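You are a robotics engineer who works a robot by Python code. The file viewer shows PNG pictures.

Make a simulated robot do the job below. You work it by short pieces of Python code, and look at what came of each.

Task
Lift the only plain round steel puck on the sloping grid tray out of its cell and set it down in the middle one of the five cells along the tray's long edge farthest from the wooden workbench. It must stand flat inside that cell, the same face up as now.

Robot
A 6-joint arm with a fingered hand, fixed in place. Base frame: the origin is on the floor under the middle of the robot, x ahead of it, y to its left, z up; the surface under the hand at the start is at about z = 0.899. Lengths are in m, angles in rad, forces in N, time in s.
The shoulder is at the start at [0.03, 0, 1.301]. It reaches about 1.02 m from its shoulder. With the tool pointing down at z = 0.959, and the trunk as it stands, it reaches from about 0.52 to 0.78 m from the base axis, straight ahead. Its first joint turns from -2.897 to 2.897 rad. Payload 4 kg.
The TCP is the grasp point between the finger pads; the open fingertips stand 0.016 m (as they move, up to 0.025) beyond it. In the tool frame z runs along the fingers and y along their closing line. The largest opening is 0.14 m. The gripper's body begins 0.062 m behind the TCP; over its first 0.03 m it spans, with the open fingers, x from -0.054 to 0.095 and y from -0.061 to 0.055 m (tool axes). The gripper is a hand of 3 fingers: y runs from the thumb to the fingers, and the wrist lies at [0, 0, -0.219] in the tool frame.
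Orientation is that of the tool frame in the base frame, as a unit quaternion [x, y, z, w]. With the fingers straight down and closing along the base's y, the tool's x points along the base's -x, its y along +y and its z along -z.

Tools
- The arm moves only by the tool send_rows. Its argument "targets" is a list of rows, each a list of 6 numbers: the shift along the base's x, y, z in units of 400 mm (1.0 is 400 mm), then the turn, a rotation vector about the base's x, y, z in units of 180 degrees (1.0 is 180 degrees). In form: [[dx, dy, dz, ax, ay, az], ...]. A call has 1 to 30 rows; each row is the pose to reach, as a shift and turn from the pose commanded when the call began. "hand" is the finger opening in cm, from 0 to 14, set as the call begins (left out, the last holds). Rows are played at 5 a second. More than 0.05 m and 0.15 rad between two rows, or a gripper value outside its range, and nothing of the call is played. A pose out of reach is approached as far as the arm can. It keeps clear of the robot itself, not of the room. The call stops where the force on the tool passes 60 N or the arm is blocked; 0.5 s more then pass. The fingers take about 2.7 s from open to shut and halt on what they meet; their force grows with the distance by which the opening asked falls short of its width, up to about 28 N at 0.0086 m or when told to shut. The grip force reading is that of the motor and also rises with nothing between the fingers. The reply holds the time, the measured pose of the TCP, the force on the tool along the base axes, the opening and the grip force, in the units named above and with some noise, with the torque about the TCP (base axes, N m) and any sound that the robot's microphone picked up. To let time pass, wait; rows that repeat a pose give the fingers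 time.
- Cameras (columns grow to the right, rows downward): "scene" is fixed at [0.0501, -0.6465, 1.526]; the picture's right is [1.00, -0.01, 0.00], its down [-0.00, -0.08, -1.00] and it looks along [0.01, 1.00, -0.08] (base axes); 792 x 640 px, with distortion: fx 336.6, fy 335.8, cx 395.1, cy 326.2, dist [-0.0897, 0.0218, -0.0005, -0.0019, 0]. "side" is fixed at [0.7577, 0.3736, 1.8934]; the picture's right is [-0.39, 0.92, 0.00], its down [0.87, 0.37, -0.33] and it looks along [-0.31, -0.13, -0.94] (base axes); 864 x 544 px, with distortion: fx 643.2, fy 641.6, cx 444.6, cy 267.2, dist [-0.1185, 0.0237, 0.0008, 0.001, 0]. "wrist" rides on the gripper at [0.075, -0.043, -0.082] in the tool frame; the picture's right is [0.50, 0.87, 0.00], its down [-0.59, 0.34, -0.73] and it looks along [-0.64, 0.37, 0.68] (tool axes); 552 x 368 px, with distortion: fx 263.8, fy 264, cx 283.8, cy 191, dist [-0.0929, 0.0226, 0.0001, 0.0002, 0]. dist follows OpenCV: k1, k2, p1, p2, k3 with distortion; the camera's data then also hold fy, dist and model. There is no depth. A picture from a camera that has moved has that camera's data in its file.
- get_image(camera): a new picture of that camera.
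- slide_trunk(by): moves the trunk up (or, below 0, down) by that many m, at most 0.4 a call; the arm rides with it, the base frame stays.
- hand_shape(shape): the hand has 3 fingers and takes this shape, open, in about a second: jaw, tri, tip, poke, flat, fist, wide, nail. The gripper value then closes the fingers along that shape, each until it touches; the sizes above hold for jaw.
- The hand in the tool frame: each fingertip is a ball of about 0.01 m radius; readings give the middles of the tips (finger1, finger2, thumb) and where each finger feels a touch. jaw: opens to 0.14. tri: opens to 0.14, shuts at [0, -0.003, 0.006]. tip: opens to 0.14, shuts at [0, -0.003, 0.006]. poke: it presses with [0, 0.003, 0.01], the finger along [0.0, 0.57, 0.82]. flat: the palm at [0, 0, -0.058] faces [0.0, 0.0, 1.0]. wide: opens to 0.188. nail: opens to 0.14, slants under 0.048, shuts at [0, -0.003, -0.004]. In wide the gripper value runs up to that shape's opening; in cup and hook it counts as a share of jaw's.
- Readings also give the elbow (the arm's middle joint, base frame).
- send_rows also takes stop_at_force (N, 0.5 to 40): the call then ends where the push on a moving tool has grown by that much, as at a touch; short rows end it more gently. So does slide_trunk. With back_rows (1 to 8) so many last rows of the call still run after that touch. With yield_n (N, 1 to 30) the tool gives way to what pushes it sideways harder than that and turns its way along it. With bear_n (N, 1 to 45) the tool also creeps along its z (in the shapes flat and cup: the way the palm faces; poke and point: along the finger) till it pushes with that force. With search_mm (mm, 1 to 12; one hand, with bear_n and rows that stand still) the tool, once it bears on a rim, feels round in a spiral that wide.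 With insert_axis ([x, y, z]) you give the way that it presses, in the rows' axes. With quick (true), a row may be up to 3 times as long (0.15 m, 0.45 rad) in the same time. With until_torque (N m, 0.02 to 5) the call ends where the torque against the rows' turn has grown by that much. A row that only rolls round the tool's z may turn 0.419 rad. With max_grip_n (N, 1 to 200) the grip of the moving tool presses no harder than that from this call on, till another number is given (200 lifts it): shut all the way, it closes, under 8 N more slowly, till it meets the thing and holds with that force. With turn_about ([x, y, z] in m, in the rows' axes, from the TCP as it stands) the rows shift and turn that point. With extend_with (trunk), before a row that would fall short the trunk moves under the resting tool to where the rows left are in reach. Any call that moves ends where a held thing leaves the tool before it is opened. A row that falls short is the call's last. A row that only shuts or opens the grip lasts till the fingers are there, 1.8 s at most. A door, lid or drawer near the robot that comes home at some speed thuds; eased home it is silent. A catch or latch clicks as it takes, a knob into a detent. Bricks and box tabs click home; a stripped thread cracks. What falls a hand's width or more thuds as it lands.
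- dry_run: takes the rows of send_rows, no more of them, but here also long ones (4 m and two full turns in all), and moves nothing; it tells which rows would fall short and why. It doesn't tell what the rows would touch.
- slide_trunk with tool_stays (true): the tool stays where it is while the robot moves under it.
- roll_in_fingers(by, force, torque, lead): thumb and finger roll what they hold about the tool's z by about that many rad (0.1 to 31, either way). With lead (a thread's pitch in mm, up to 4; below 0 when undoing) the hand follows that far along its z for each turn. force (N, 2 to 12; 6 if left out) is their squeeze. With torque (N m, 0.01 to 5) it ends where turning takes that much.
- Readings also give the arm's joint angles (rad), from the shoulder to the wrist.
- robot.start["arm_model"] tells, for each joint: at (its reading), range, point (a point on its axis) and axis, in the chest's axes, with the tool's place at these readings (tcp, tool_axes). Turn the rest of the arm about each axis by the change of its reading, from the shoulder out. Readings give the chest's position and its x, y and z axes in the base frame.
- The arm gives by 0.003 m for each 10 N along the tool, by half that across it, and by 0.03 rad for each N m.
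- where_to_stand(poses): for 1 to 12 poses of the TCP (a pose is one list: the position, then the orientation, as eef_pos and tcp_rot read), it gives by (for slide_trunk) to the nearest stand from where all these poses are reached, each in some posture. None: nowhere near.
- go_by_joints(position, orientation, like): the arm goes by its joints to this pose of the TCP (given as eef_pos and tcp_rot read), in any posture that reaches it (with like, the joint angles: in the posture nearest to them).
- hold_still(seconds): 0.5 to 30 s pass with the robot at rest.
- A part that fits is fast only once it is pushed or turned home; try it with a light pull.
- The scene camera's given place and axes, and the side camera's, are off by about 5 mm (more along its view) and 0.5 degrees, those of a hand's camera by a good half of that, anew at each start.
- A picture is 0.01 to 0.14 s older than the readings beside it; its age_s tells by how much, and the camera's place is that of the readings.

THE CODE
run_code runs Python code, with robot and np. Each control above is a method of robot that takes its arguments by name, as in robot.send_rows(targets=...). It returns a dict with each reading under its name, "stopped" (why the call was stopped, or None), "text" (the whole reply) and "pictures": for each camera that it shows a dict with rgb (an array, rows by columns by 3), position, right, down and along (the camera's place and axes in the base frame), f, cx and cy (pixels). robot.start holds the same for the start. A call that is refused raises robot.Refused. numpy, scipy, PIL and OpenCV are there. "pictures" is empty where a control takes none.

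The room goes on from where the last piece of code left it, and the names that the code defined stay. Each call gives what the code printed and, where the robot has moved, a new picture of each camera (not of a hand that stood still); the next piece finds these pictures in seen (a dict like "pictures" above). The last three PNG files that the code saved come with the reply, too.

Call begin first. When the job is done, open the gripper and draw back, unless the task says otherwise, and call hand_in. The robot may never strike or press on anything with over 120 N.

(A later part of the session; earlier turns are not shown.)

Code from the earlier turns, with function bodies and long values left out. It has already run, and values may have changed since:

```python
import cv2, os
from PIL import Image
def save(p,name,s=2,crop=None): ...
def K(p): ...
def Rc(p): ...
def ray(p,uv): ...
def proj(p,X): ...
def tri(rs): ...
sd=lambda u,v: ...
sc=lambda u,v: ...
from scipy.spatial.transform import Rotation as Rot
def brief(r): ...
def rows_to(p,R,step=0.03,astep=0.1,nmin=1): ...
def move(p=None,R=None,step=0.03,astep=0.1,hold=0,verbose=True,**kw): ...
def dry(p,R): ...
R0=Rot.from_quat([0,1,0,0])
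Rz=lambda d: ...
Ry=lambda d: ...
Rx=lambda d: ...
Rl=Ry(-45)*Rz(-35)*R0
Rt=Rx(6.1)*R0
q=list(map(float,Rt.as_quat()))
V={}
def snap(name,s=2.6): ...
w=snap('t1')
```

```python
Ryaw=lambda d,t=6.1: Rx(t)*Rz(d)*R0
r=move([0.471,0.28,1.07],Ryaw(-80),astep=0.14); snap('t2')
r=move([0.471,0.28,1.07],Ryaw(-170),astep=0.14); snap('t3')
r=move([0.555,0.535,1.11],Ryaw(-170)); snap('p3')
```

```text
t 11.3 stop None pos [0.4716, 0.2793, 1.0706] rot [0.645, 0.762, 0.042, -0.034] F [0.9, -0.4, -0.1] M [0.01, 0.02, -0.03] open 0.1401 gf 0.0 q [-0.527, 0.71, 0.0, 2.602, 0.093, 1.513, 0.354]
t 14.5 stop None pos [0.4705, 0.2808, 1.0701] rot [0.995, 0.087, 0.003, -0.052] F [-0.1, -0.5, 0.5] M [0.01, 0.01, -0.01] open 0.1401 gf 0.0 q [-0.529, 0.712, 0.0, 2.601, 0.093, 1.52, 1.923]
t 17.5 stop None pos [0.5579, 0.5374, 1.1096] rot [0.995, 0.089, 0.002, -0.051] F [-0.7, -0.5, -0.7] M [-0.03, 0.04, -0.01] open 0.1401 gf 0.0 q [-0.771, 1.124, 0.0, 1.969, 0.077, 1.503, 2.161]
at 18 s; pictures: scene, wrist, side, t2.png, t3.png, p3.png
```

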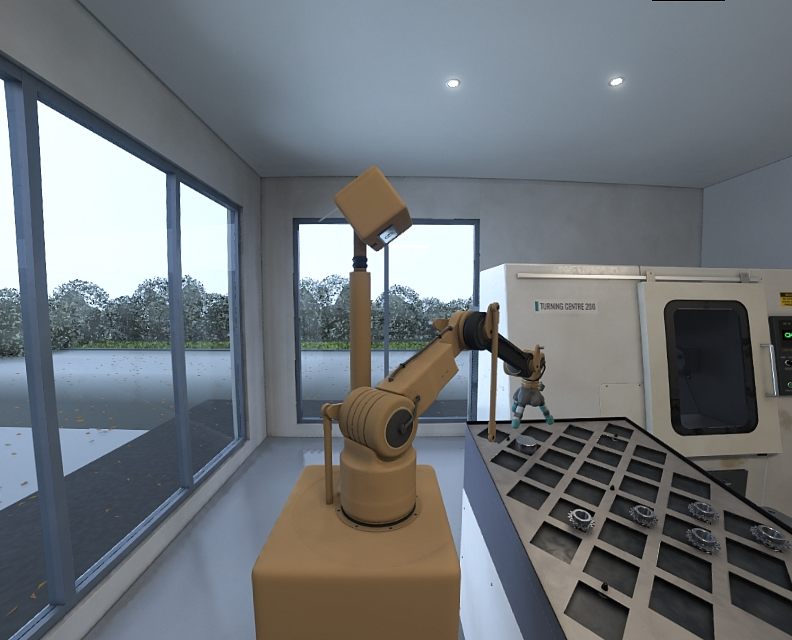

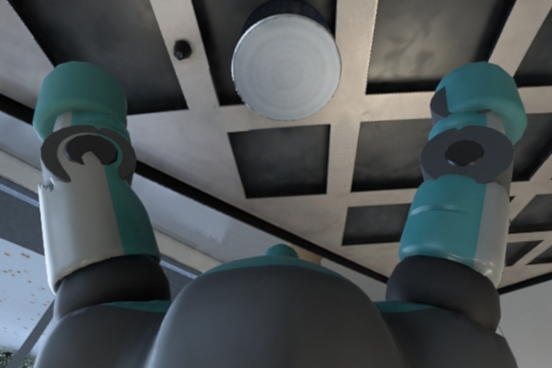

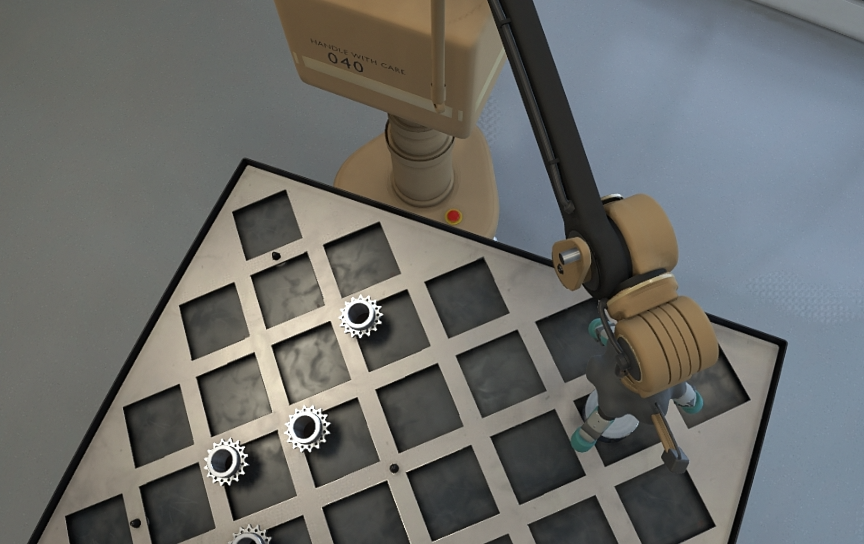

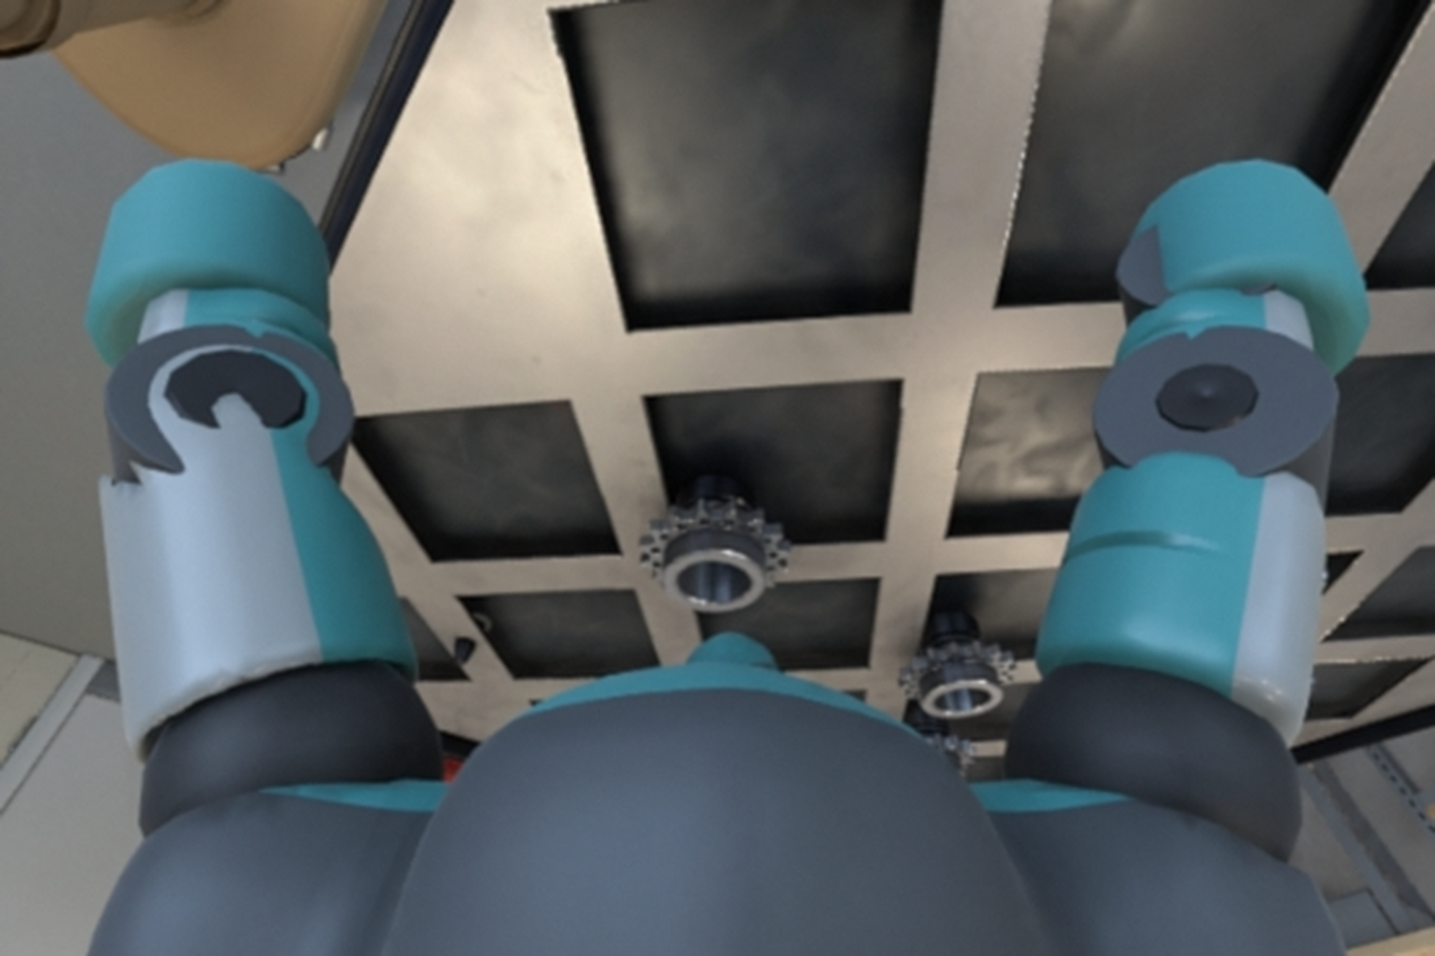

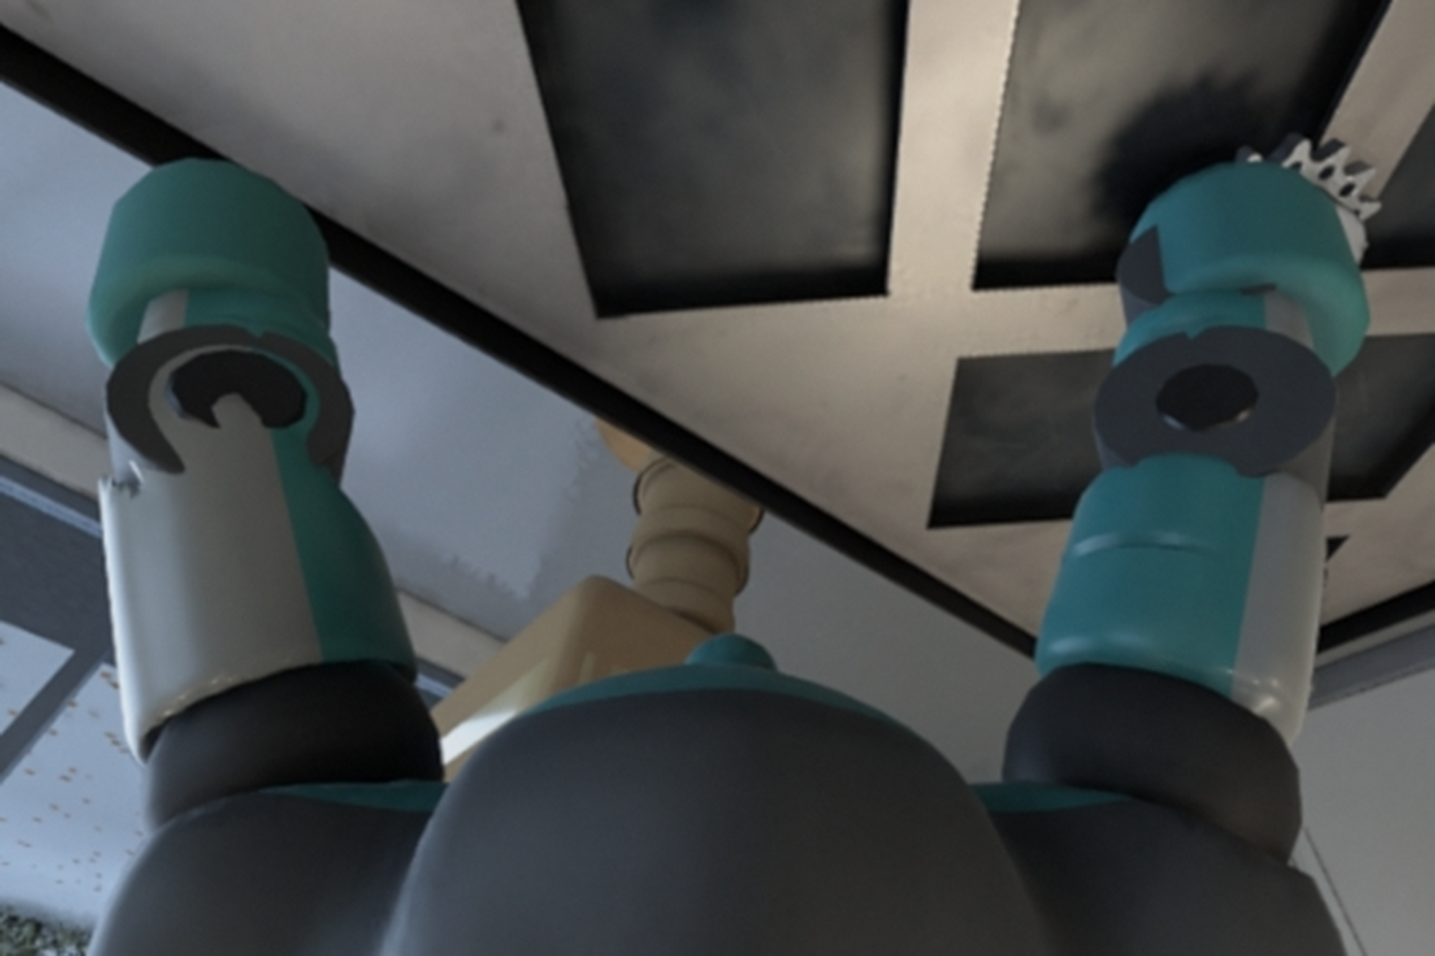

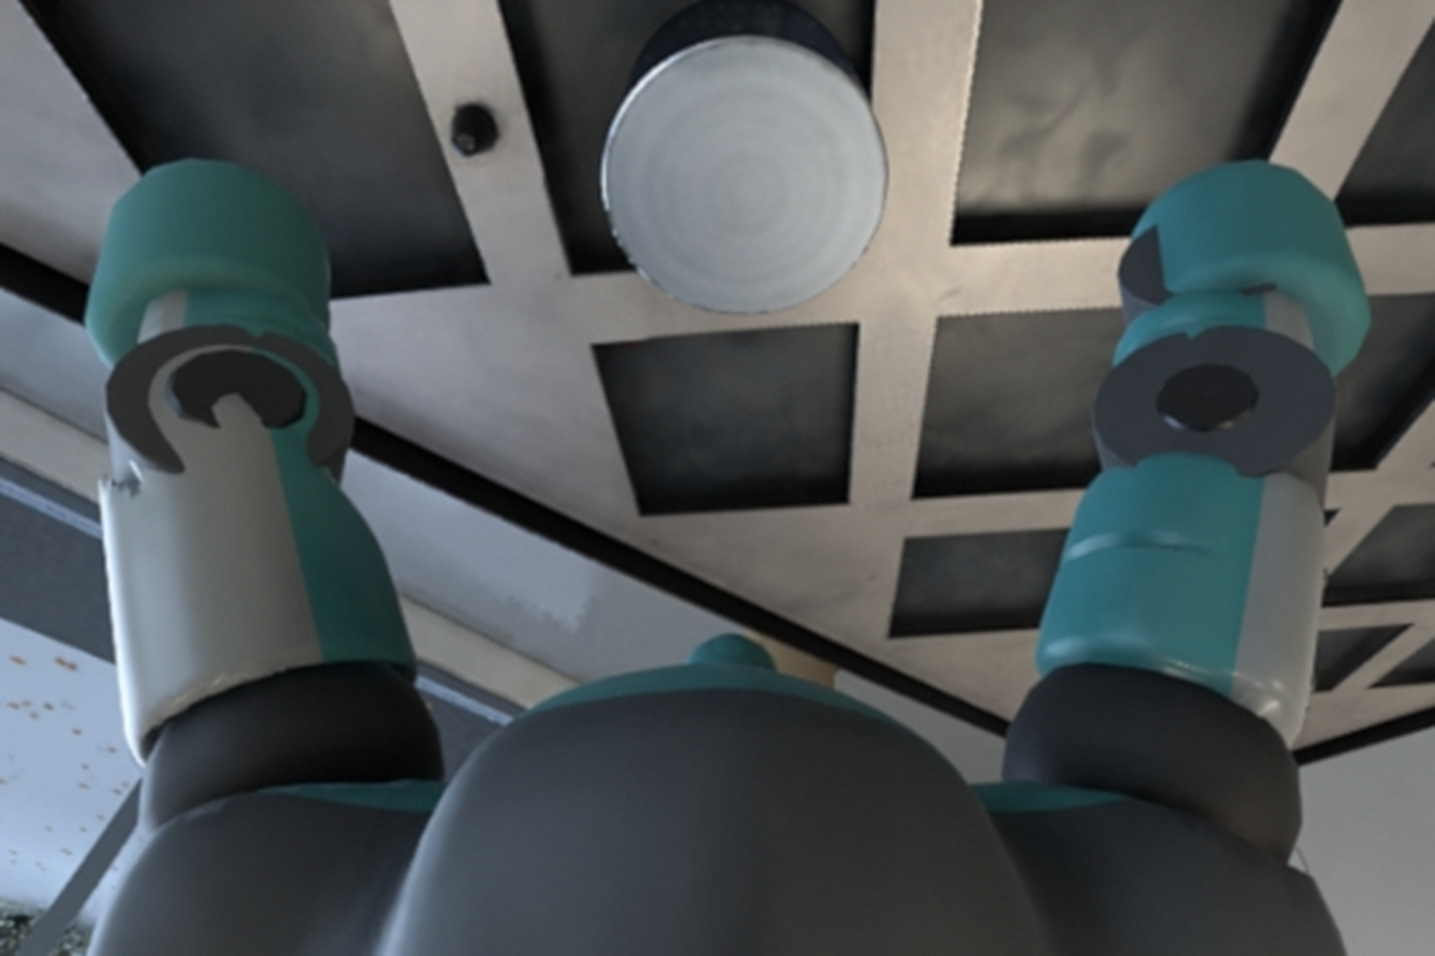

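```python
print('rod',tri([ray(seen['side'],(440,108)),ray(seen['scene'],(492,440))]))
r=move([0.555,0.545,1.09],Ryaw(-80),astep=0.14); snap('p2')
r=move([0.54,0.525,1.09],Ryaw(10),astep=0.14); snap('p1')
r=move([0.54,0.51,1.09],Ryaw(70),astep=0.14); snap('p0')
```

```text
rod (array([0.3113, 0.1793, 1.1635]), [0.00216582038023197, 0.002165820380231952])
t 20.7 stop None pos [0.5539, 0.5463, 1.0926] rot [0.641, 0.766, 0.041, -0.033] F [-0.3, -0.7, 0.1] M [0.01, 0.02, -0.01] open 0.1401 gf 0.0 q [-0.785, 1.155, 0.0, 1.99, 0.072, 1.496, 0.606]
t 24.0 stop None pos [0.5397, 0.5261, 1.0899] rot [-0.089, 0.995, 0.055, 0.005] F [-0.2, 0.1, -0.4] M [0.03, 0.01, 0.03] open 0.1401 gf 0.1 q [-0.777, 1.086, 0.0, 2.073, 0.079, 1.496, -0.976]
t 26.5 stop None pos [0.5399, 0.5115, 1.0905] rot [-0.573, 0.818, 0.046, 0.03] F [0.8, -0.1, -0.5] M [0.0, 0.0, 0.01] open 0.1401 gf 0.1 q [-0.763, 1.058, 0.0, 2.105, 0.08, 1.499, -2.035]
at 27 s; pictures: scene, wrist, side, p2.png, p1.png, p0.png
```

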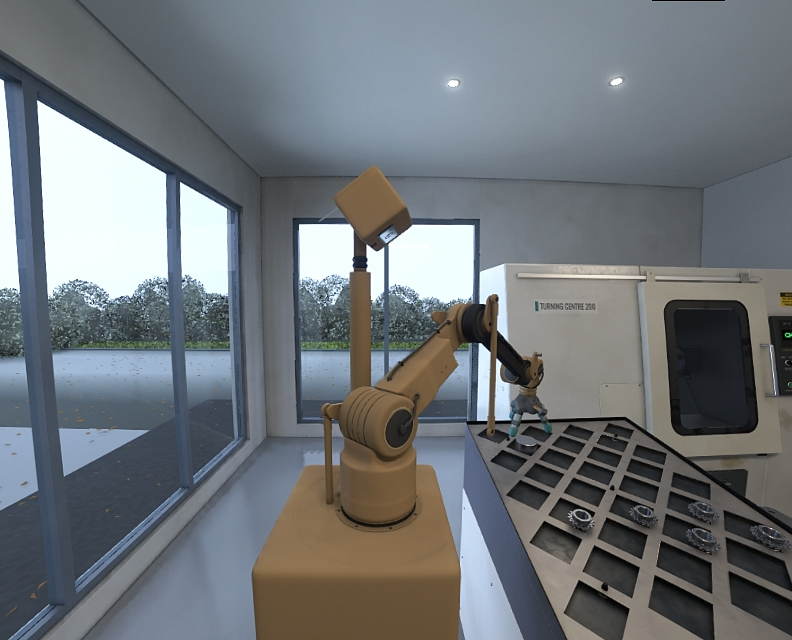

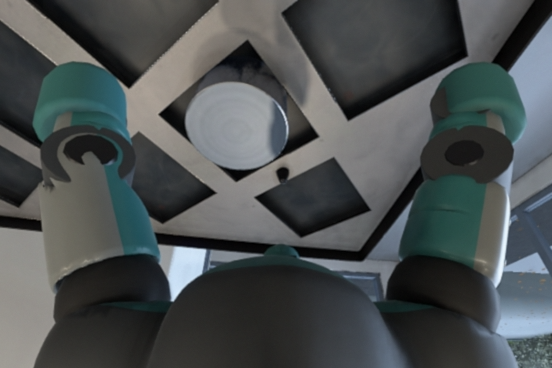

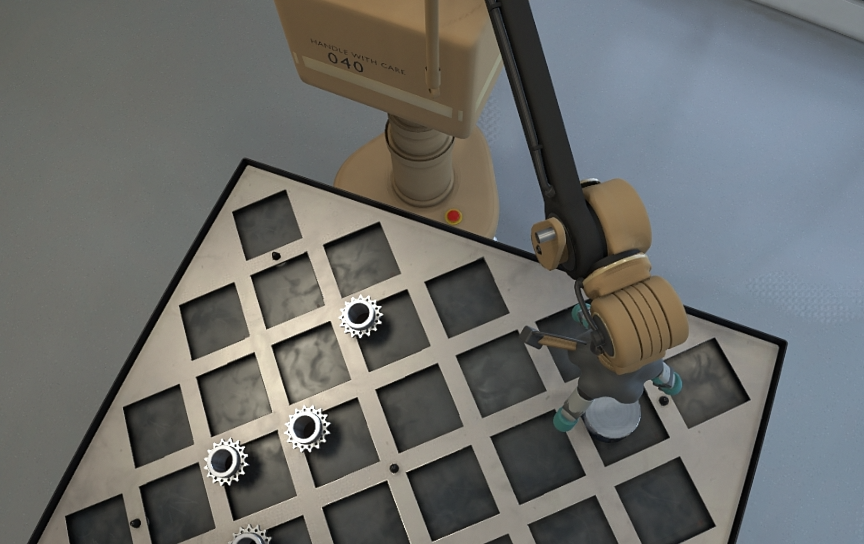

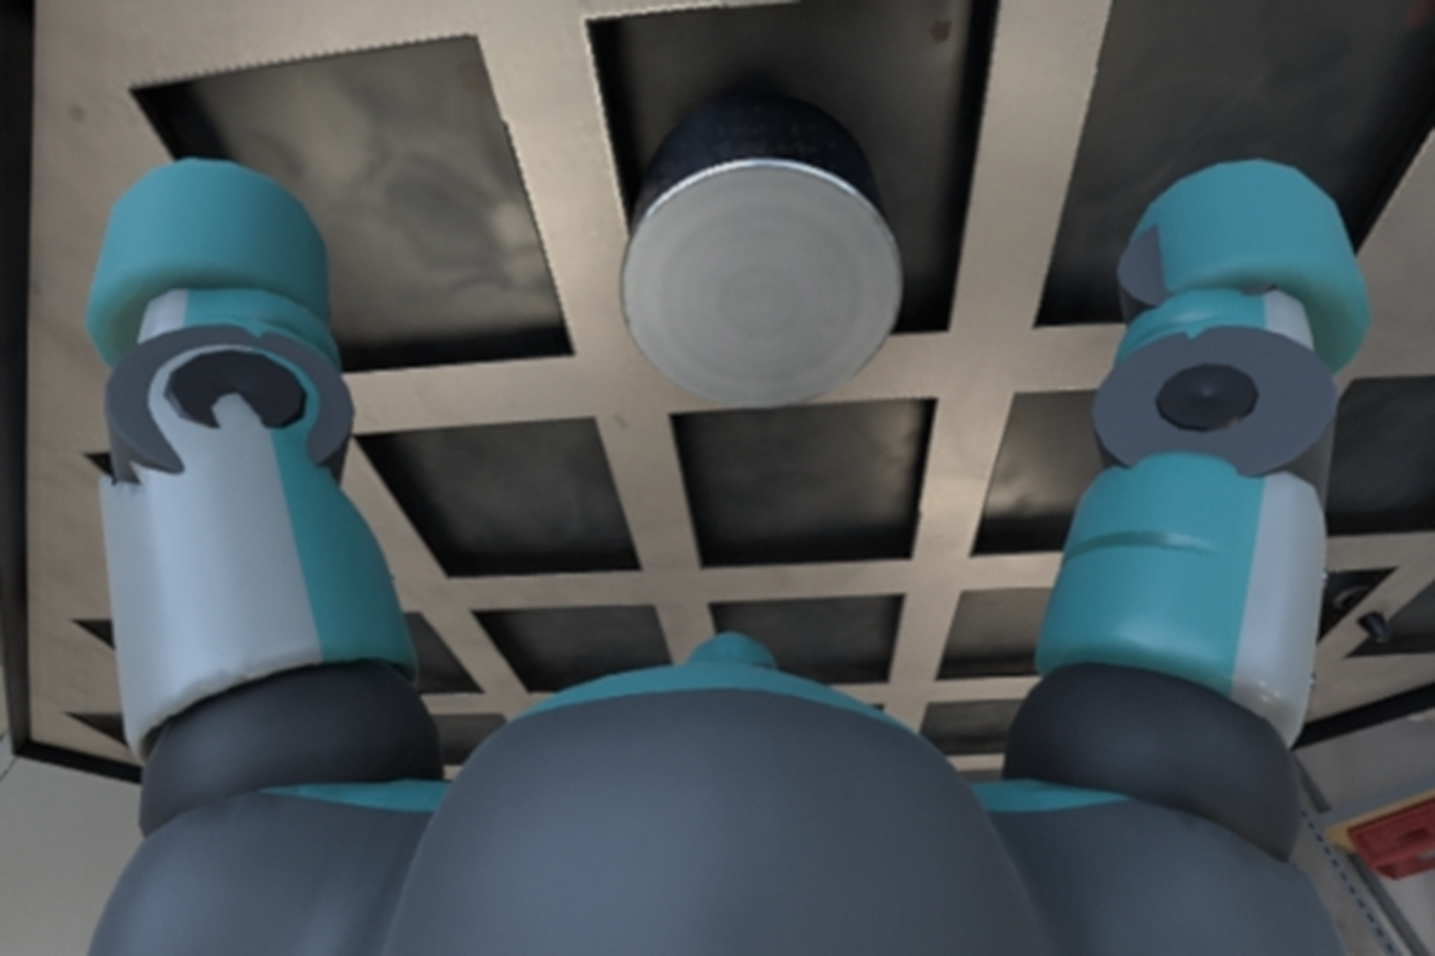

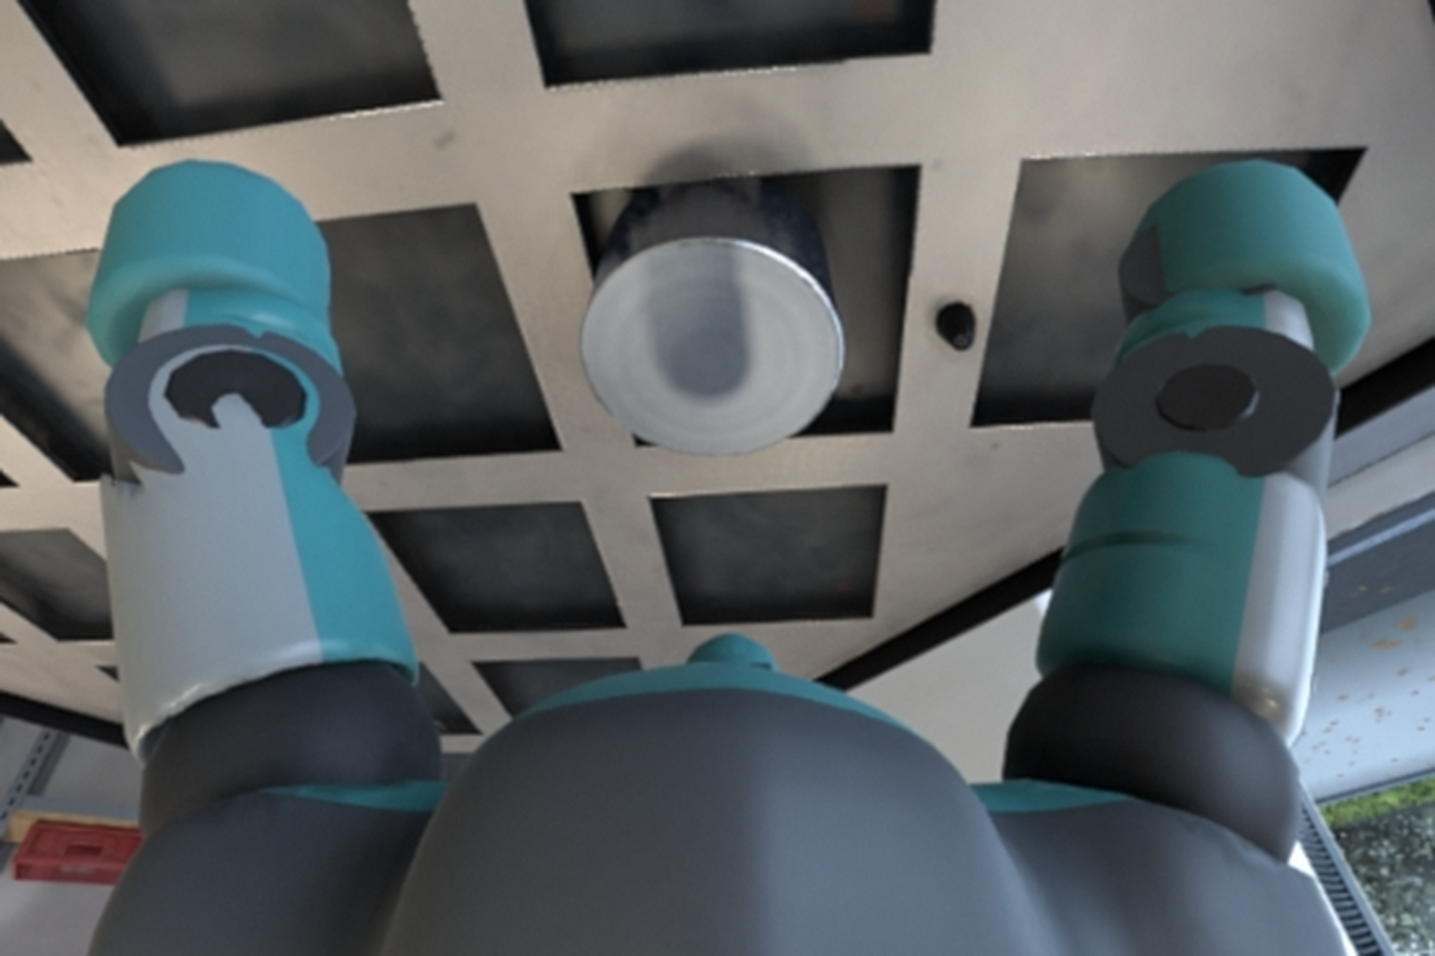

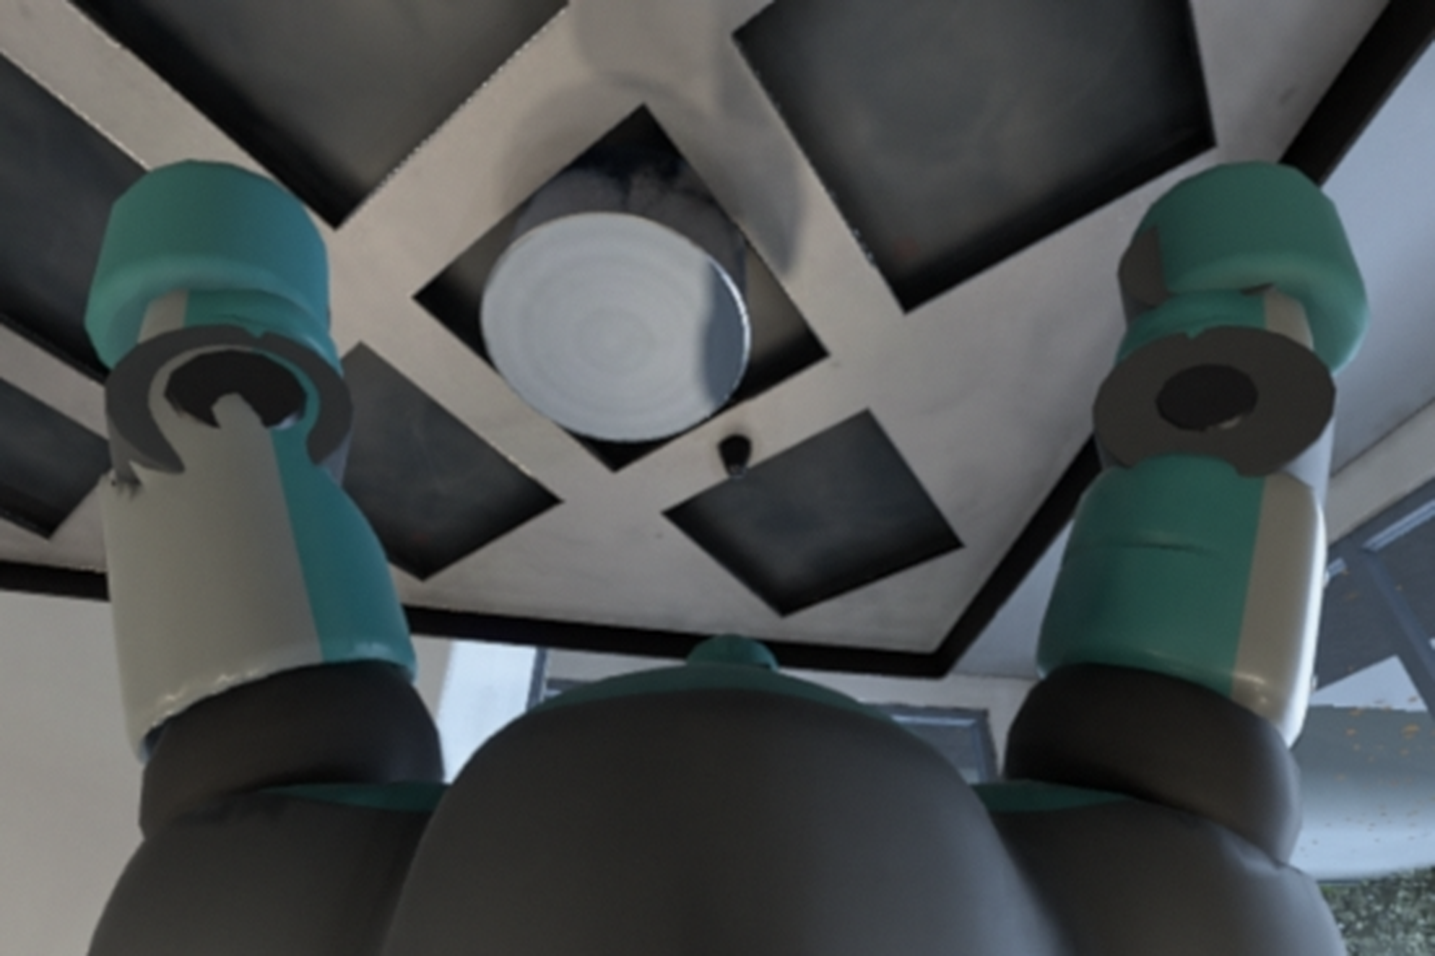

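```python
from scipy.optimize import least_squares
obs={'t1':[(519,107),(921,332),(645,388),(426,139),(568,405),(671,447),(928,397),(941,560),(736,590),(396,499),(604,460),(677,598),(504,620),(366,32),(84,146),(1007,382),(1004,549)],
't2':[(551,10),(627,332),(911,312),(996,308),(643,396),(903,378),(886,541),(571,400),(620,554),(432,562),(977,373),(946,538),(457,596),(635,589),(881,577),(870,667)],
't3':[(597,319),(887,295),(973,291),(957,357),(927,528),(1386,497)],
'p3':[(490,283),(571,275),(951,245),(591,344),(859,322),(849,503),(640,516),(937,317),(911,499),(904,537),(888,638),(1376,469)],
'p2':[(131,89),(476,35),(575,354),(586,19),(949,331),(1034,327),(670,413),(937,397),(913,558),(700,568),(596,416),(641,570),(447,577),(1014,393),(970,556),(470,610),(657,604),(709,603),(905,593)],
'p1':[(118,147),(442,99),(546,88),(931,53),(571,193),(921,164),(893,432),(477,203),(561,450),(1022,159),(971,427),(1368,147),(650,496),(887,484),(873,617),(683,625),(583,501),(625,627),(450,633)],
'p0':[(336,229),(645,102),(413,296),(830,355),(616,472),(733,36),(906,313),(1217,146),(361,342),(564,501),(423,581),(662,513),(869,407),(964,546),(783,617),(49,539)]}
un=lambda uv,s=2.6:(np.array(uv,float)+.5)/s-.5
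def adj(p,m):
    q=dict(p);R=Rc(p);q['position']=np.array(p['position'])+R.T@m[:3]
    R2=Rot.from_rotvec(m[3:6]).as_matrix()@R
    q['right'],q['down'],q['along']=R2;return q
def gp(g,ij,h=0):
    ij=np.atleast_2d(ij);L=np.c_[ij[:,0]*g[6]+ij[:,2]*g[8],ij[:,1]*g[7]+ij[:,3]*g[8],np.zeros(len(ij))+h]
    return Rot.from_rotvec(g[3:6]).apply(L)+g[:3]
allc=np.array([(i,j,a,b) for i in range(7) for j in range(-4,5) if (i+j)%2==0 for a,b in[(1,0),(-1,0),(0,1),(0,-1)]])
g0=np.array([0.471,0.293,0.936,0.106,0,0,0.092,0.0925,0.0707])
asg={}
for k in obs:
    X=gp(g0,allc);z=(X-V[k]['position'])@V[k]['along'];uv=proj(V[k],X)
    c=(X-V[k]['position'])@Rc(V[k]).T; bad=(z<0.05)|(np.hypot(c[:,0],c[:,1])/np.abs(z)>1.6);uv[bad]=1e5
    asg[k]=np.array([np.argmin(np.linalg.norm(uv-un(o),axis=1)) for o in obs[k]])
    print(k,np.round([np.linalg.norm(uv[a]-un(o)) for a,o in zip(asg[k],obs[k])],0))
keys=list(obs)
def res(x):
    g=x[:9];m=x[9:15];out=[]
    for n_,k in enumerate(keys):
        e=x[15+6*n_:21+6*n_]
        out+=list((proj(adj(V[k],m+e),gp(g,allc[asg[k]]))-un(obs[k])).ravel()/0.5)
        out+=list(e[:3]/0.0004)+list(e[3:]/0.0015)
    out+=list(m[:3]/0.003)+list(m[3:]/0.006)
    return np.array(out)
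s=least_squares(res,np.r_[g0,np.zeros(6+6*len(keys))],loss='soft_l1',x_scale=0.001)
g=s.x[:9];m=s.x[9:15];E={k:s.x[15+6*i:21+6*i] for i,k in enumerate(keys)}
print('g',g,np.degrees(g[3:6]),'m',m,'rms',np.sqrt(np.mean(s.fun**2)),np.abs(s.fun).max())
print(np.sqrt(np.diag(np.linalg.inv(s.jac.T@s.jac)))[:15])
for k in E: print(k,E[k])
```

```text
t1 [15. 13. 12. 15. 12. 11. 12.  4.  7.  8. 11.  8.  7. 20. 16. 12.  4.]
t2 [ 7.  7. 10. 10.  7.  9.  7.  7.  5.  3.  8.  7.  4.  6.  7.  5.]
t3 [8. 5. 5. 6. 4. 5.]
p3 [7. 6. 1. 6. 1. 3. 5. 1. 3. 2. 2. 2.]
p2 [ 6.  4.  7.  4. 11. 11.  7.  9.  8.  6.  6.  5.  4.  9.  7.  4.  6.  6.  7.]
p1 [15. 15. 17. 16. 15. 14.  8. 14. 13. 14. 14. 15. 12. 13. 11. 11. 12.  9.  7.]
p0 [12. 13. 11. 12. 12. 15. 12. 10. 15. 13. 13. 13. 10. 11. 11. 16.]
g [0.4767 0.2997 0.9476 0.1213 0.0022 0.0012 0.0908 0.0907 0.0704] [6.9473 0.1244 0.0695] m [ 0.0011 -0.0001 -0.0001  0.0037 -0.0056  0.0001] rms 7.766409510603475 49.23941829192876
[0.0004 0.0005 0.003  0.001  0.0016 0.0018 0.0002 0.0002 0.0002 0.0004 0.0022 0.0021 0.0016 0.0019 0.0016]
t1 [ 0.0001  0.0002 -0.0003  0.0041 -0.0019 -0.0008]
t2 [-0.0001  0.     -0.      0.      0.0008 -0.0006]
t3 [ 0.0001 -0.0001 -0.     -0.0002  0.0004 -0.0007]
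p3 [ 0.0002 -0.0002 -0.     -0.0005  0.0001 -0.0005]
p2 [-0.0003  0.0004  0.     -0.0001  0.001   0.0011]
p1 [ 0.0004 -0.0003 -0.      0.0001 -0.0012  0.0011]
p0 [-0.0003  0.0001  0.0003 -0.0006 -0.0002  0.0007]
at 27 s; pictures: none, as the robot has not moved
```

```python
for it in range(2):
    for k in obs:
        p=adj(V[k],m);X=gp(g,allc);uv=proj(p,X)
        c=(X-p['position'])@Rc(p).T;z=c[:,2]; bad=(z<0.05)|(np.hypot(c[:,0],c[:,1])/np.abs(z)>1.6);uv[bad]=1e5
        asg[k]=np.array([np.argmin(np.linalg.norm(uv-un(o),axis=1)) for o in obs[k]])
        if it: print(k,np.round([np.linalg.norm(uv[a]-un(o)) for a,o in zip(asg[k],obs[k])],1))
    s=least_squares(res,s.x,loss='soft_l1',x_scale=0.001)
    g=s.x[:9];m=s.x[9:15];E={k:s.x[15+6*i:21+6*i] for i,k in enumerate(keys)}
print('g',g,np.degrees(g[3:6]),'m',m,'rms',np.sqrt(np.mean(s.fun**2)),np.abs(s.fun).max())
print(np.sqrt(np.diag(np.linalg.inv(s.jac.T@s.jac)))[:15])
for k in E: print(k,E[k])
RG=Rot.from_rotvec(g[3:6]);N=RG.apply([0,0,1])
rim={'p3':[(602,185),(887,175),(745,35),(750,314),(640,82),(848,75),(650,280),(850,268)],
'p2':[(621,285),(902,282),(755,158),(765,407),(660,195),(860,192),(665,374),(860,370)],
'p1':[(581,345),(845,345),(705,237),(718,455),(620,425),(810,420),(620,265),(800,265)],
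'p0':[(481,315),(751,330),(605,212),(625,441),(520,238),(710,258),(530,405),(715,412)]}
def onplane(p,uv,h):
    o,d=ray(p,uv);t=(h-(o-g[:3])@N)/(d@N);return RG.inv().apply(o+t*d-g[:3])
def rp(x):
    return np.array([np.hypot(*(onplane(adj(V[k],m+E[k]),un(o),x[2])[:2]-x[:2]))-x[3] for k in rim for o in rim[k]])
sp=least_squares(rp,[0.09,0.26,0.03,0.04]);print(sp.x,np.round(sp.fun*1000,1))
ptop=RG.apply(sp.x[:3])+g[:3];print('puck top',ptop,'cell',gp(g,[1,3,0,0]),'N',N)
for k,o in [('p2',(755,90)),('p3',(745,-5))]:
    for h in(0,-0.005,-0.01,-0.015,-0.02): print(k,h,np.hypot(*(onplane(adj(V[k],m+E[k]),un(o),h)[:2]-sp.x[:2])))
X,e=tri([ray(adj(V[k],m+E[k]),un(o)) for k,o in[('p3',(465,140)),('p1',(962,341)),('p0',(737,470))]]);print('pin',X,e,RG.inv().apply(X-g[:3]))
```

```text
t1 [1.2 1.  1.  1.  2.1 0.1 0.7 0.2 0.3 0.7 0.3 1.7 1.4 0.7 1.  1.  0.7]
t2 [0.6 0.6 0.6 1.1 1.  0.2 0.9 1.3 0.6 0.4 1.1 0.9 1.3 0.9 0.6 0.9]
t3 [0.6 0.1 0.7 1.  0.3 0.6]
p3 [0.8 0.9 0.7 0.6 0.6 0.5 0.3 1.1 0.4 0.4 0.1 0.3]
p2 [2.  1.2 1.3 1.5 1.  0.8 0.9 0.5 1.5 0.7 1.6 0.8 1.  0.7 0.5 0.1 1.6 0.4 0.5]
p1 [1.  0.6 1.2 1.2 1.2 0.5 1.5 0.7 1.8 1.2 0.8 1.7 0.3 1.4 0.9 0.6 0.6 2.2 1.1]
p0 [0.5 0.6 0.3 0.4 0.3 0.9 0.6 0.8 0.6 0.4 0.1 0.7 0.6 0.6 0.3 0.3]
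g [0.4764 0.2994 0.9471 0.1221 0.0014 0.0005 0.091  0.0908 0.0704] [6.9985 0.078  0.0263] m [ 0.0013  0.0001 -0.      0.0026 -0.0047 -0.0001] rms 0.8342505189299669 3.336920014668806
[0.0004 0.0005 0.003  0.001  0.0015 0.0018 0.0002 0.0002 0.0001 0.0004 0.0022 0.002  0.0014 0.0017 0.0015]
t1 [ 0.0001  0.0002  0.      0.0007 -0.0008 -0.0002]
t2 [-0.0003  0.     -0.      0.0001  0.0013 -0.0008]
t3 [ 0.0001 -0.0001  0.0001  0.      0.0004 -0.0008]
p3 [ 0.0002 -0.0002 -0.0001 -0.0005 -0.0001 -0.0006]
p2 [-0.0002  0.0005 -0.0002  0.0001  0.0007  0.0006]
p1 [ 0.0003 -0.0003 -0.0001 -0.0001 -0.0021  0.0013]
p0 [-0.0002 -0.0001  0.0004 -0.0001 -0.0002  0.0006]
[0.091  0.2558 0.0342 0.0375] [-0.2 -0.2 -0.4  0.  -0.5  0.1 -0.1  0.1 -0.6 -0.   0.1  0.   0.3  0.2 -0.5 -0.  -0.   0.3 -0.  -0.4  0.8 -0.6  0.3  0.4  0.3  0.5  0.1  0.5  0.1
 -0.7 -0.   0.2]
puck top [0.5674 0.5492 1.0121] cell [[0.5673 0.5699 0.9801]] N [ 0.0014 -0.1218  0.9925]
p2 0 0.0419181307182346
p2 -0.005 0.04040604643304901
p2 -0.01 0.03889396239547346
p2 -0.015 0.037381878635555206
p2 -0.02 0.03586979518840809
p3 0 0.038718782013112775
p3 -0.005 0.03778561306961573
p3 -0.01 0.03685288071185487
p3 -0.015 0.03592061894964239
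p3 -0.02 0.03498886539938581
pin [0.5218 0.6157 0.9988] [0.0005677381539024582, 0.00017957050736029957, 0.0007165263934851018] [0.0455 0.3202 0.0129]
at 27 s; pictures: none, as the robot has not moved
```

```python
RT=lambda d: RG*Rz(d)*R0
pc=lambda h: RG.apply([sp.x[0],sp.x[1],h])+g[:3]
r=move(pc(0.11),RT(30))
Z=[[0.]*6]
for h in(12,10,8.5,7.5,6.5):
    r=robot.send_rows(targets=Z*3,hand=h);print(h,r['opening'],r['fingertips'],r['gripper_force'])
q=list(map(float,RT(30).as_quat()))
tc=lambda h,v=-0.006: RG.apply([0,v,h])+g[:3]
print(robot.where_to_stand(poses=[list(map(float,x))+q for x in(pc(0.02),pc(0.12),tc(0.02),tc(0.12))])['text'])
dry(pc(0.02),RT(30));dry(tc(0.02),RT(30))
```

```text
t 28.8 stop None pos [0.5679, 0.5395, 1.0873] rot [-0.256, 0.965, 0.059, 0.013] F [-0.2, -0.2, -0.5] M [-0.02, 0.02, 0.0] open 0.1401 gf 0.0 q [-0.761, 1.175, 0.0, 1.988, 0.093, 1.491, -1.333]
12 0.1191 [[0.0615, 0.0345, 0.0052], [-0.0613, 0.0352, 0.0052], [0.0, -0.0698, 0.0059]] 0.0
10 0.1007 [[0.0526, 0.0299, 0.0056], [-0.0516, 0.0299, 0.0061], [-0.0003, -0.0598, 0.0062]] 0.1
8.5 0.0849 [[0.0464, 0.0258, 0.0053], [-0.0454, 0.026, 0.0052], [-0.0005, -0.0532, 0.0057]] 0.0
7.5 0.0747 [[0.041, 0.0241, 0.0054], [-0.0403, 0.0245, 0.0049], [0.0, -0.0486, 0.0061]] 0.0
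6.5 0.0637 [[0.0367, 0.0209, 0.0062], [-0.0373, 0.0214, 0.0061], [-0.0005, -0.0424, 0.0048]] 0.2
by: 0.0
every row is in reach
fingertips at the last pose, as now bent (base frame): [[0.524, 0.551, 0.993], [0.588, 0.588, 0.997], [0.588, 0.515, 0.989]]
every row is in reach
fingertips at the last pose, as now bent (base frame): [[0.433, 0.292, 0.961], [0.498, 0.328, 0.965], [0.497, 0.255, 0.957]]
at 36 s; pictures: scene, wrist, side
```

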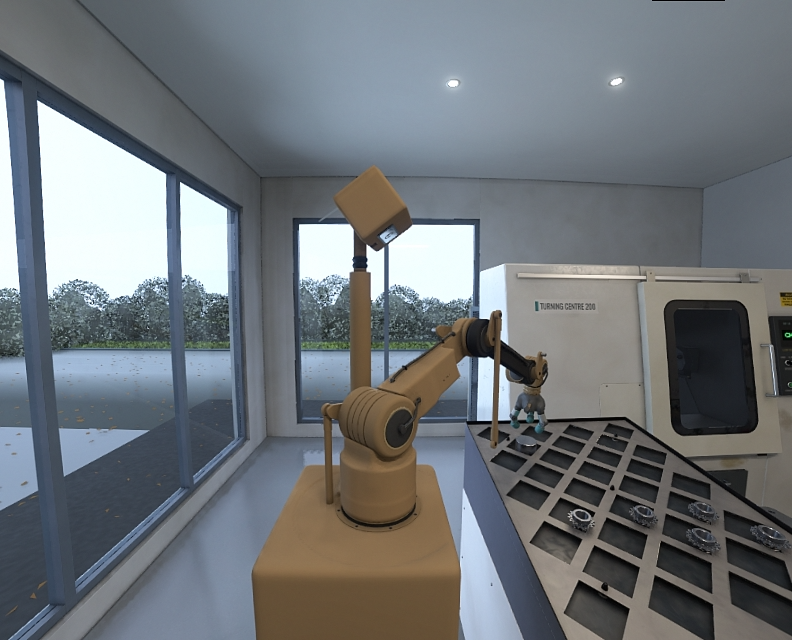

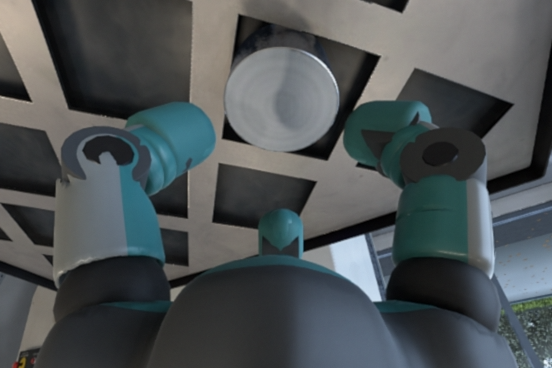

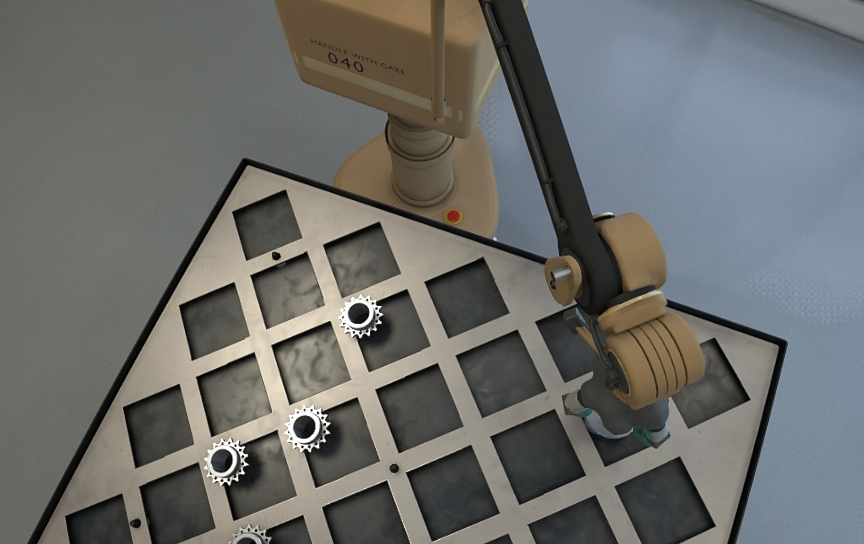

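```python
r=robot.send_rows(targets=Z*3,hand=10.5)
r=move(pc(0.06),RT(30),step=0.012,hold=2)
print(RG.inv().apply(np.array(r['eef_pos'])-g[:3]))
w=snap('g1')
def overlay(w,name,circles,s=2.6):
    p=adj(w,m) if w['rgb'].shape[1]==552 else w
    im=cv2.resize(w['rgb'],None,fx=s,fy=s,interpolation=cv2.INTER_CUBIC).copy()
    for pts in circles:
        for u in (proj(p,pts)+.5)*s-.5: cv2.circle(im,(int(round(u[0])),int(round(u[1]))),1,(255,0,0),-1)
    Image.fromarray(im).save(name)
th=np.linspace(0,2*np.pi,60)
circ=lambda u,v,h,r_=0.0375:RG.apply(np.c_[u+r_*np.cos(th),v+r_*np.sin(th),h+0*th])+g[:3]
def cellpts(i,j):
    cs=gp(g,[(i,j,1,0),(i,j,0,1),(i,j,-1,0),(i,j,0,-1),(i,j,1,0)])
    return np.vstack([np.linspace(cs[a],cs[a+1],15) for a in range(4)])
overlay(w,'g1.png',[circ(*sp.x[:3]),cellpts(1,3)])
```

```text
t 38.8 stop None pos [0.567, 0.5446, 1.0387] rot [-0.257, 0.964, 0.059, 0.014] F [0.0, 0.5, 0.7] M [-0.01, -0.04, 0.01] open 0.1045 gf 0.1 q [-0.766, 1.271, 0.0, 2.04, 0.093, 1.489, -1.33]
[0.0906 0.2545 0.0612]
at 39 s; pictures: scene, wrist, side, g1.png
```

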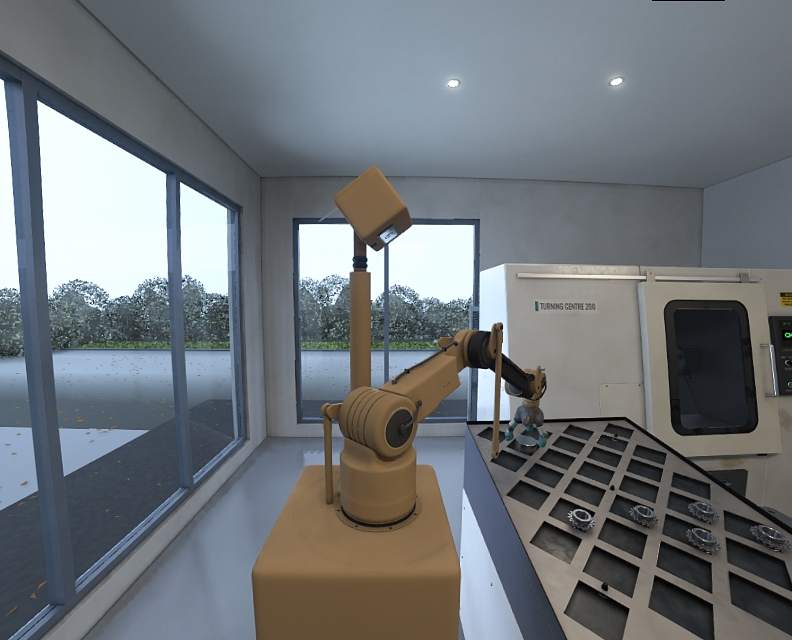

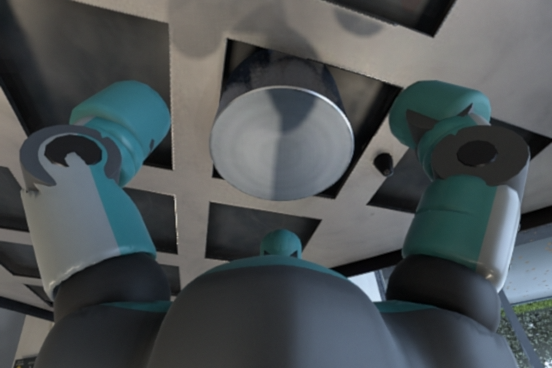

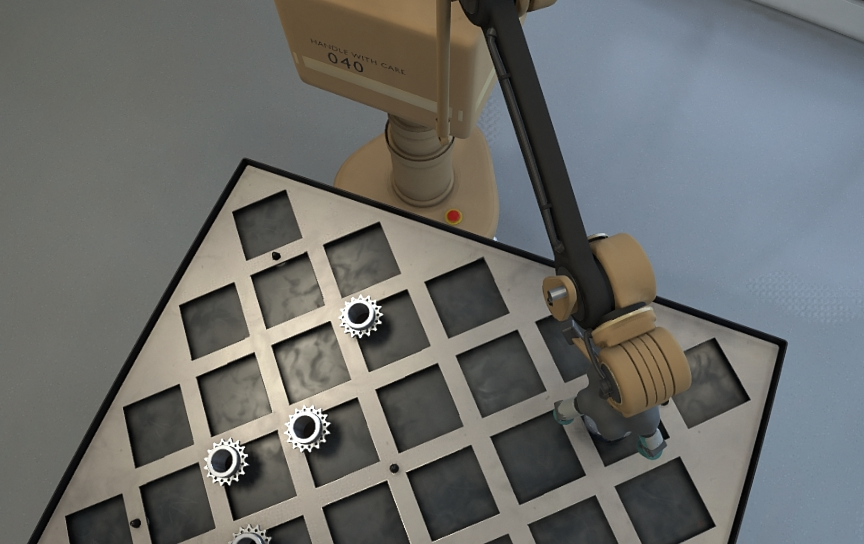

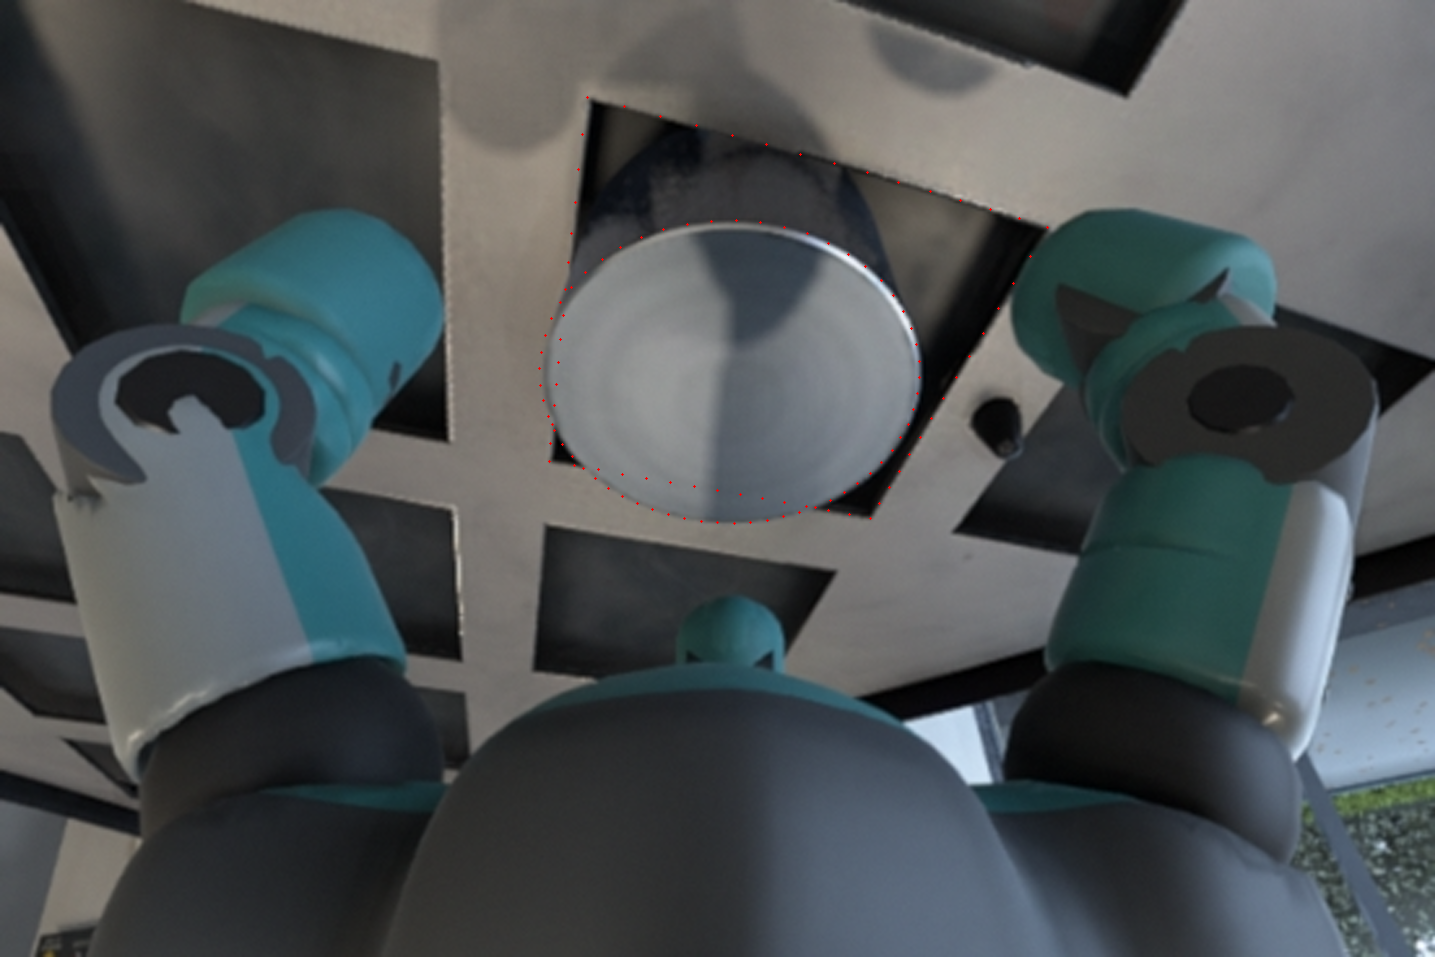

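```python
loc=lambda r:RG.inv().apply(np.array(r['eef_pos'])-g[:3])
r=move(pc(0.021)+RG.apply([0.0003,0.0012,0]),RT(30),step=0.004,hold=2,stop_at_force=5)
print(loc(r));print(r['text'])
```

```text
t 41.9 stop None pos [0.568, 0.5542, 0.9998] rot [-0.257, 0.964, 0.059, 0.014] F [0.3, 0.0, 0.2] M [-0.01, 0.03, -0.02] open 0.1045 gf 0.0 q [-0.775, 1.363, 0.0, 2.063, 0.091, 1.489, -1.321]
[0.0916 0.2593 0.0214]
time: 41.9
eef_pos: [0.568, 0.5542, 0.9998]
tcp_rot: [-0.257, 0.964, 0.059, 0.014]
force: [0.3, 0.0, 0.2]
mean force: [0.14, 0.3, -0.13]
moment: [-0.01, 0.03, -0.02]
opening: 0.1045
gripper_force: 0.0
shape: jaw
fingertips: [[0.0542, 0.0317, 0.0059], [-0.0539, 0.0303, 0.0065], [-0.0002, -0.0616, 0.0059]]
joint angles: [-0.775, 1.363, 0.0, 2.063, 0.091, 1.489, -1.321]
elbow: [0.285, 0.2488, 1.3756]
joints allow a turn about the tool's z of: [4.189, -1.571]
trunk travel left (down, up): [-0.3, 0.29]
chest position: [0.001, -0.0001, 1.2994]
chest axes: [[1.0, 0.0, -0.0003], [0.0, 1.0, -0.0003], [0.0003, 0.0003, 1.0]]
at 42 s; pictures: scene, wrist, side
```

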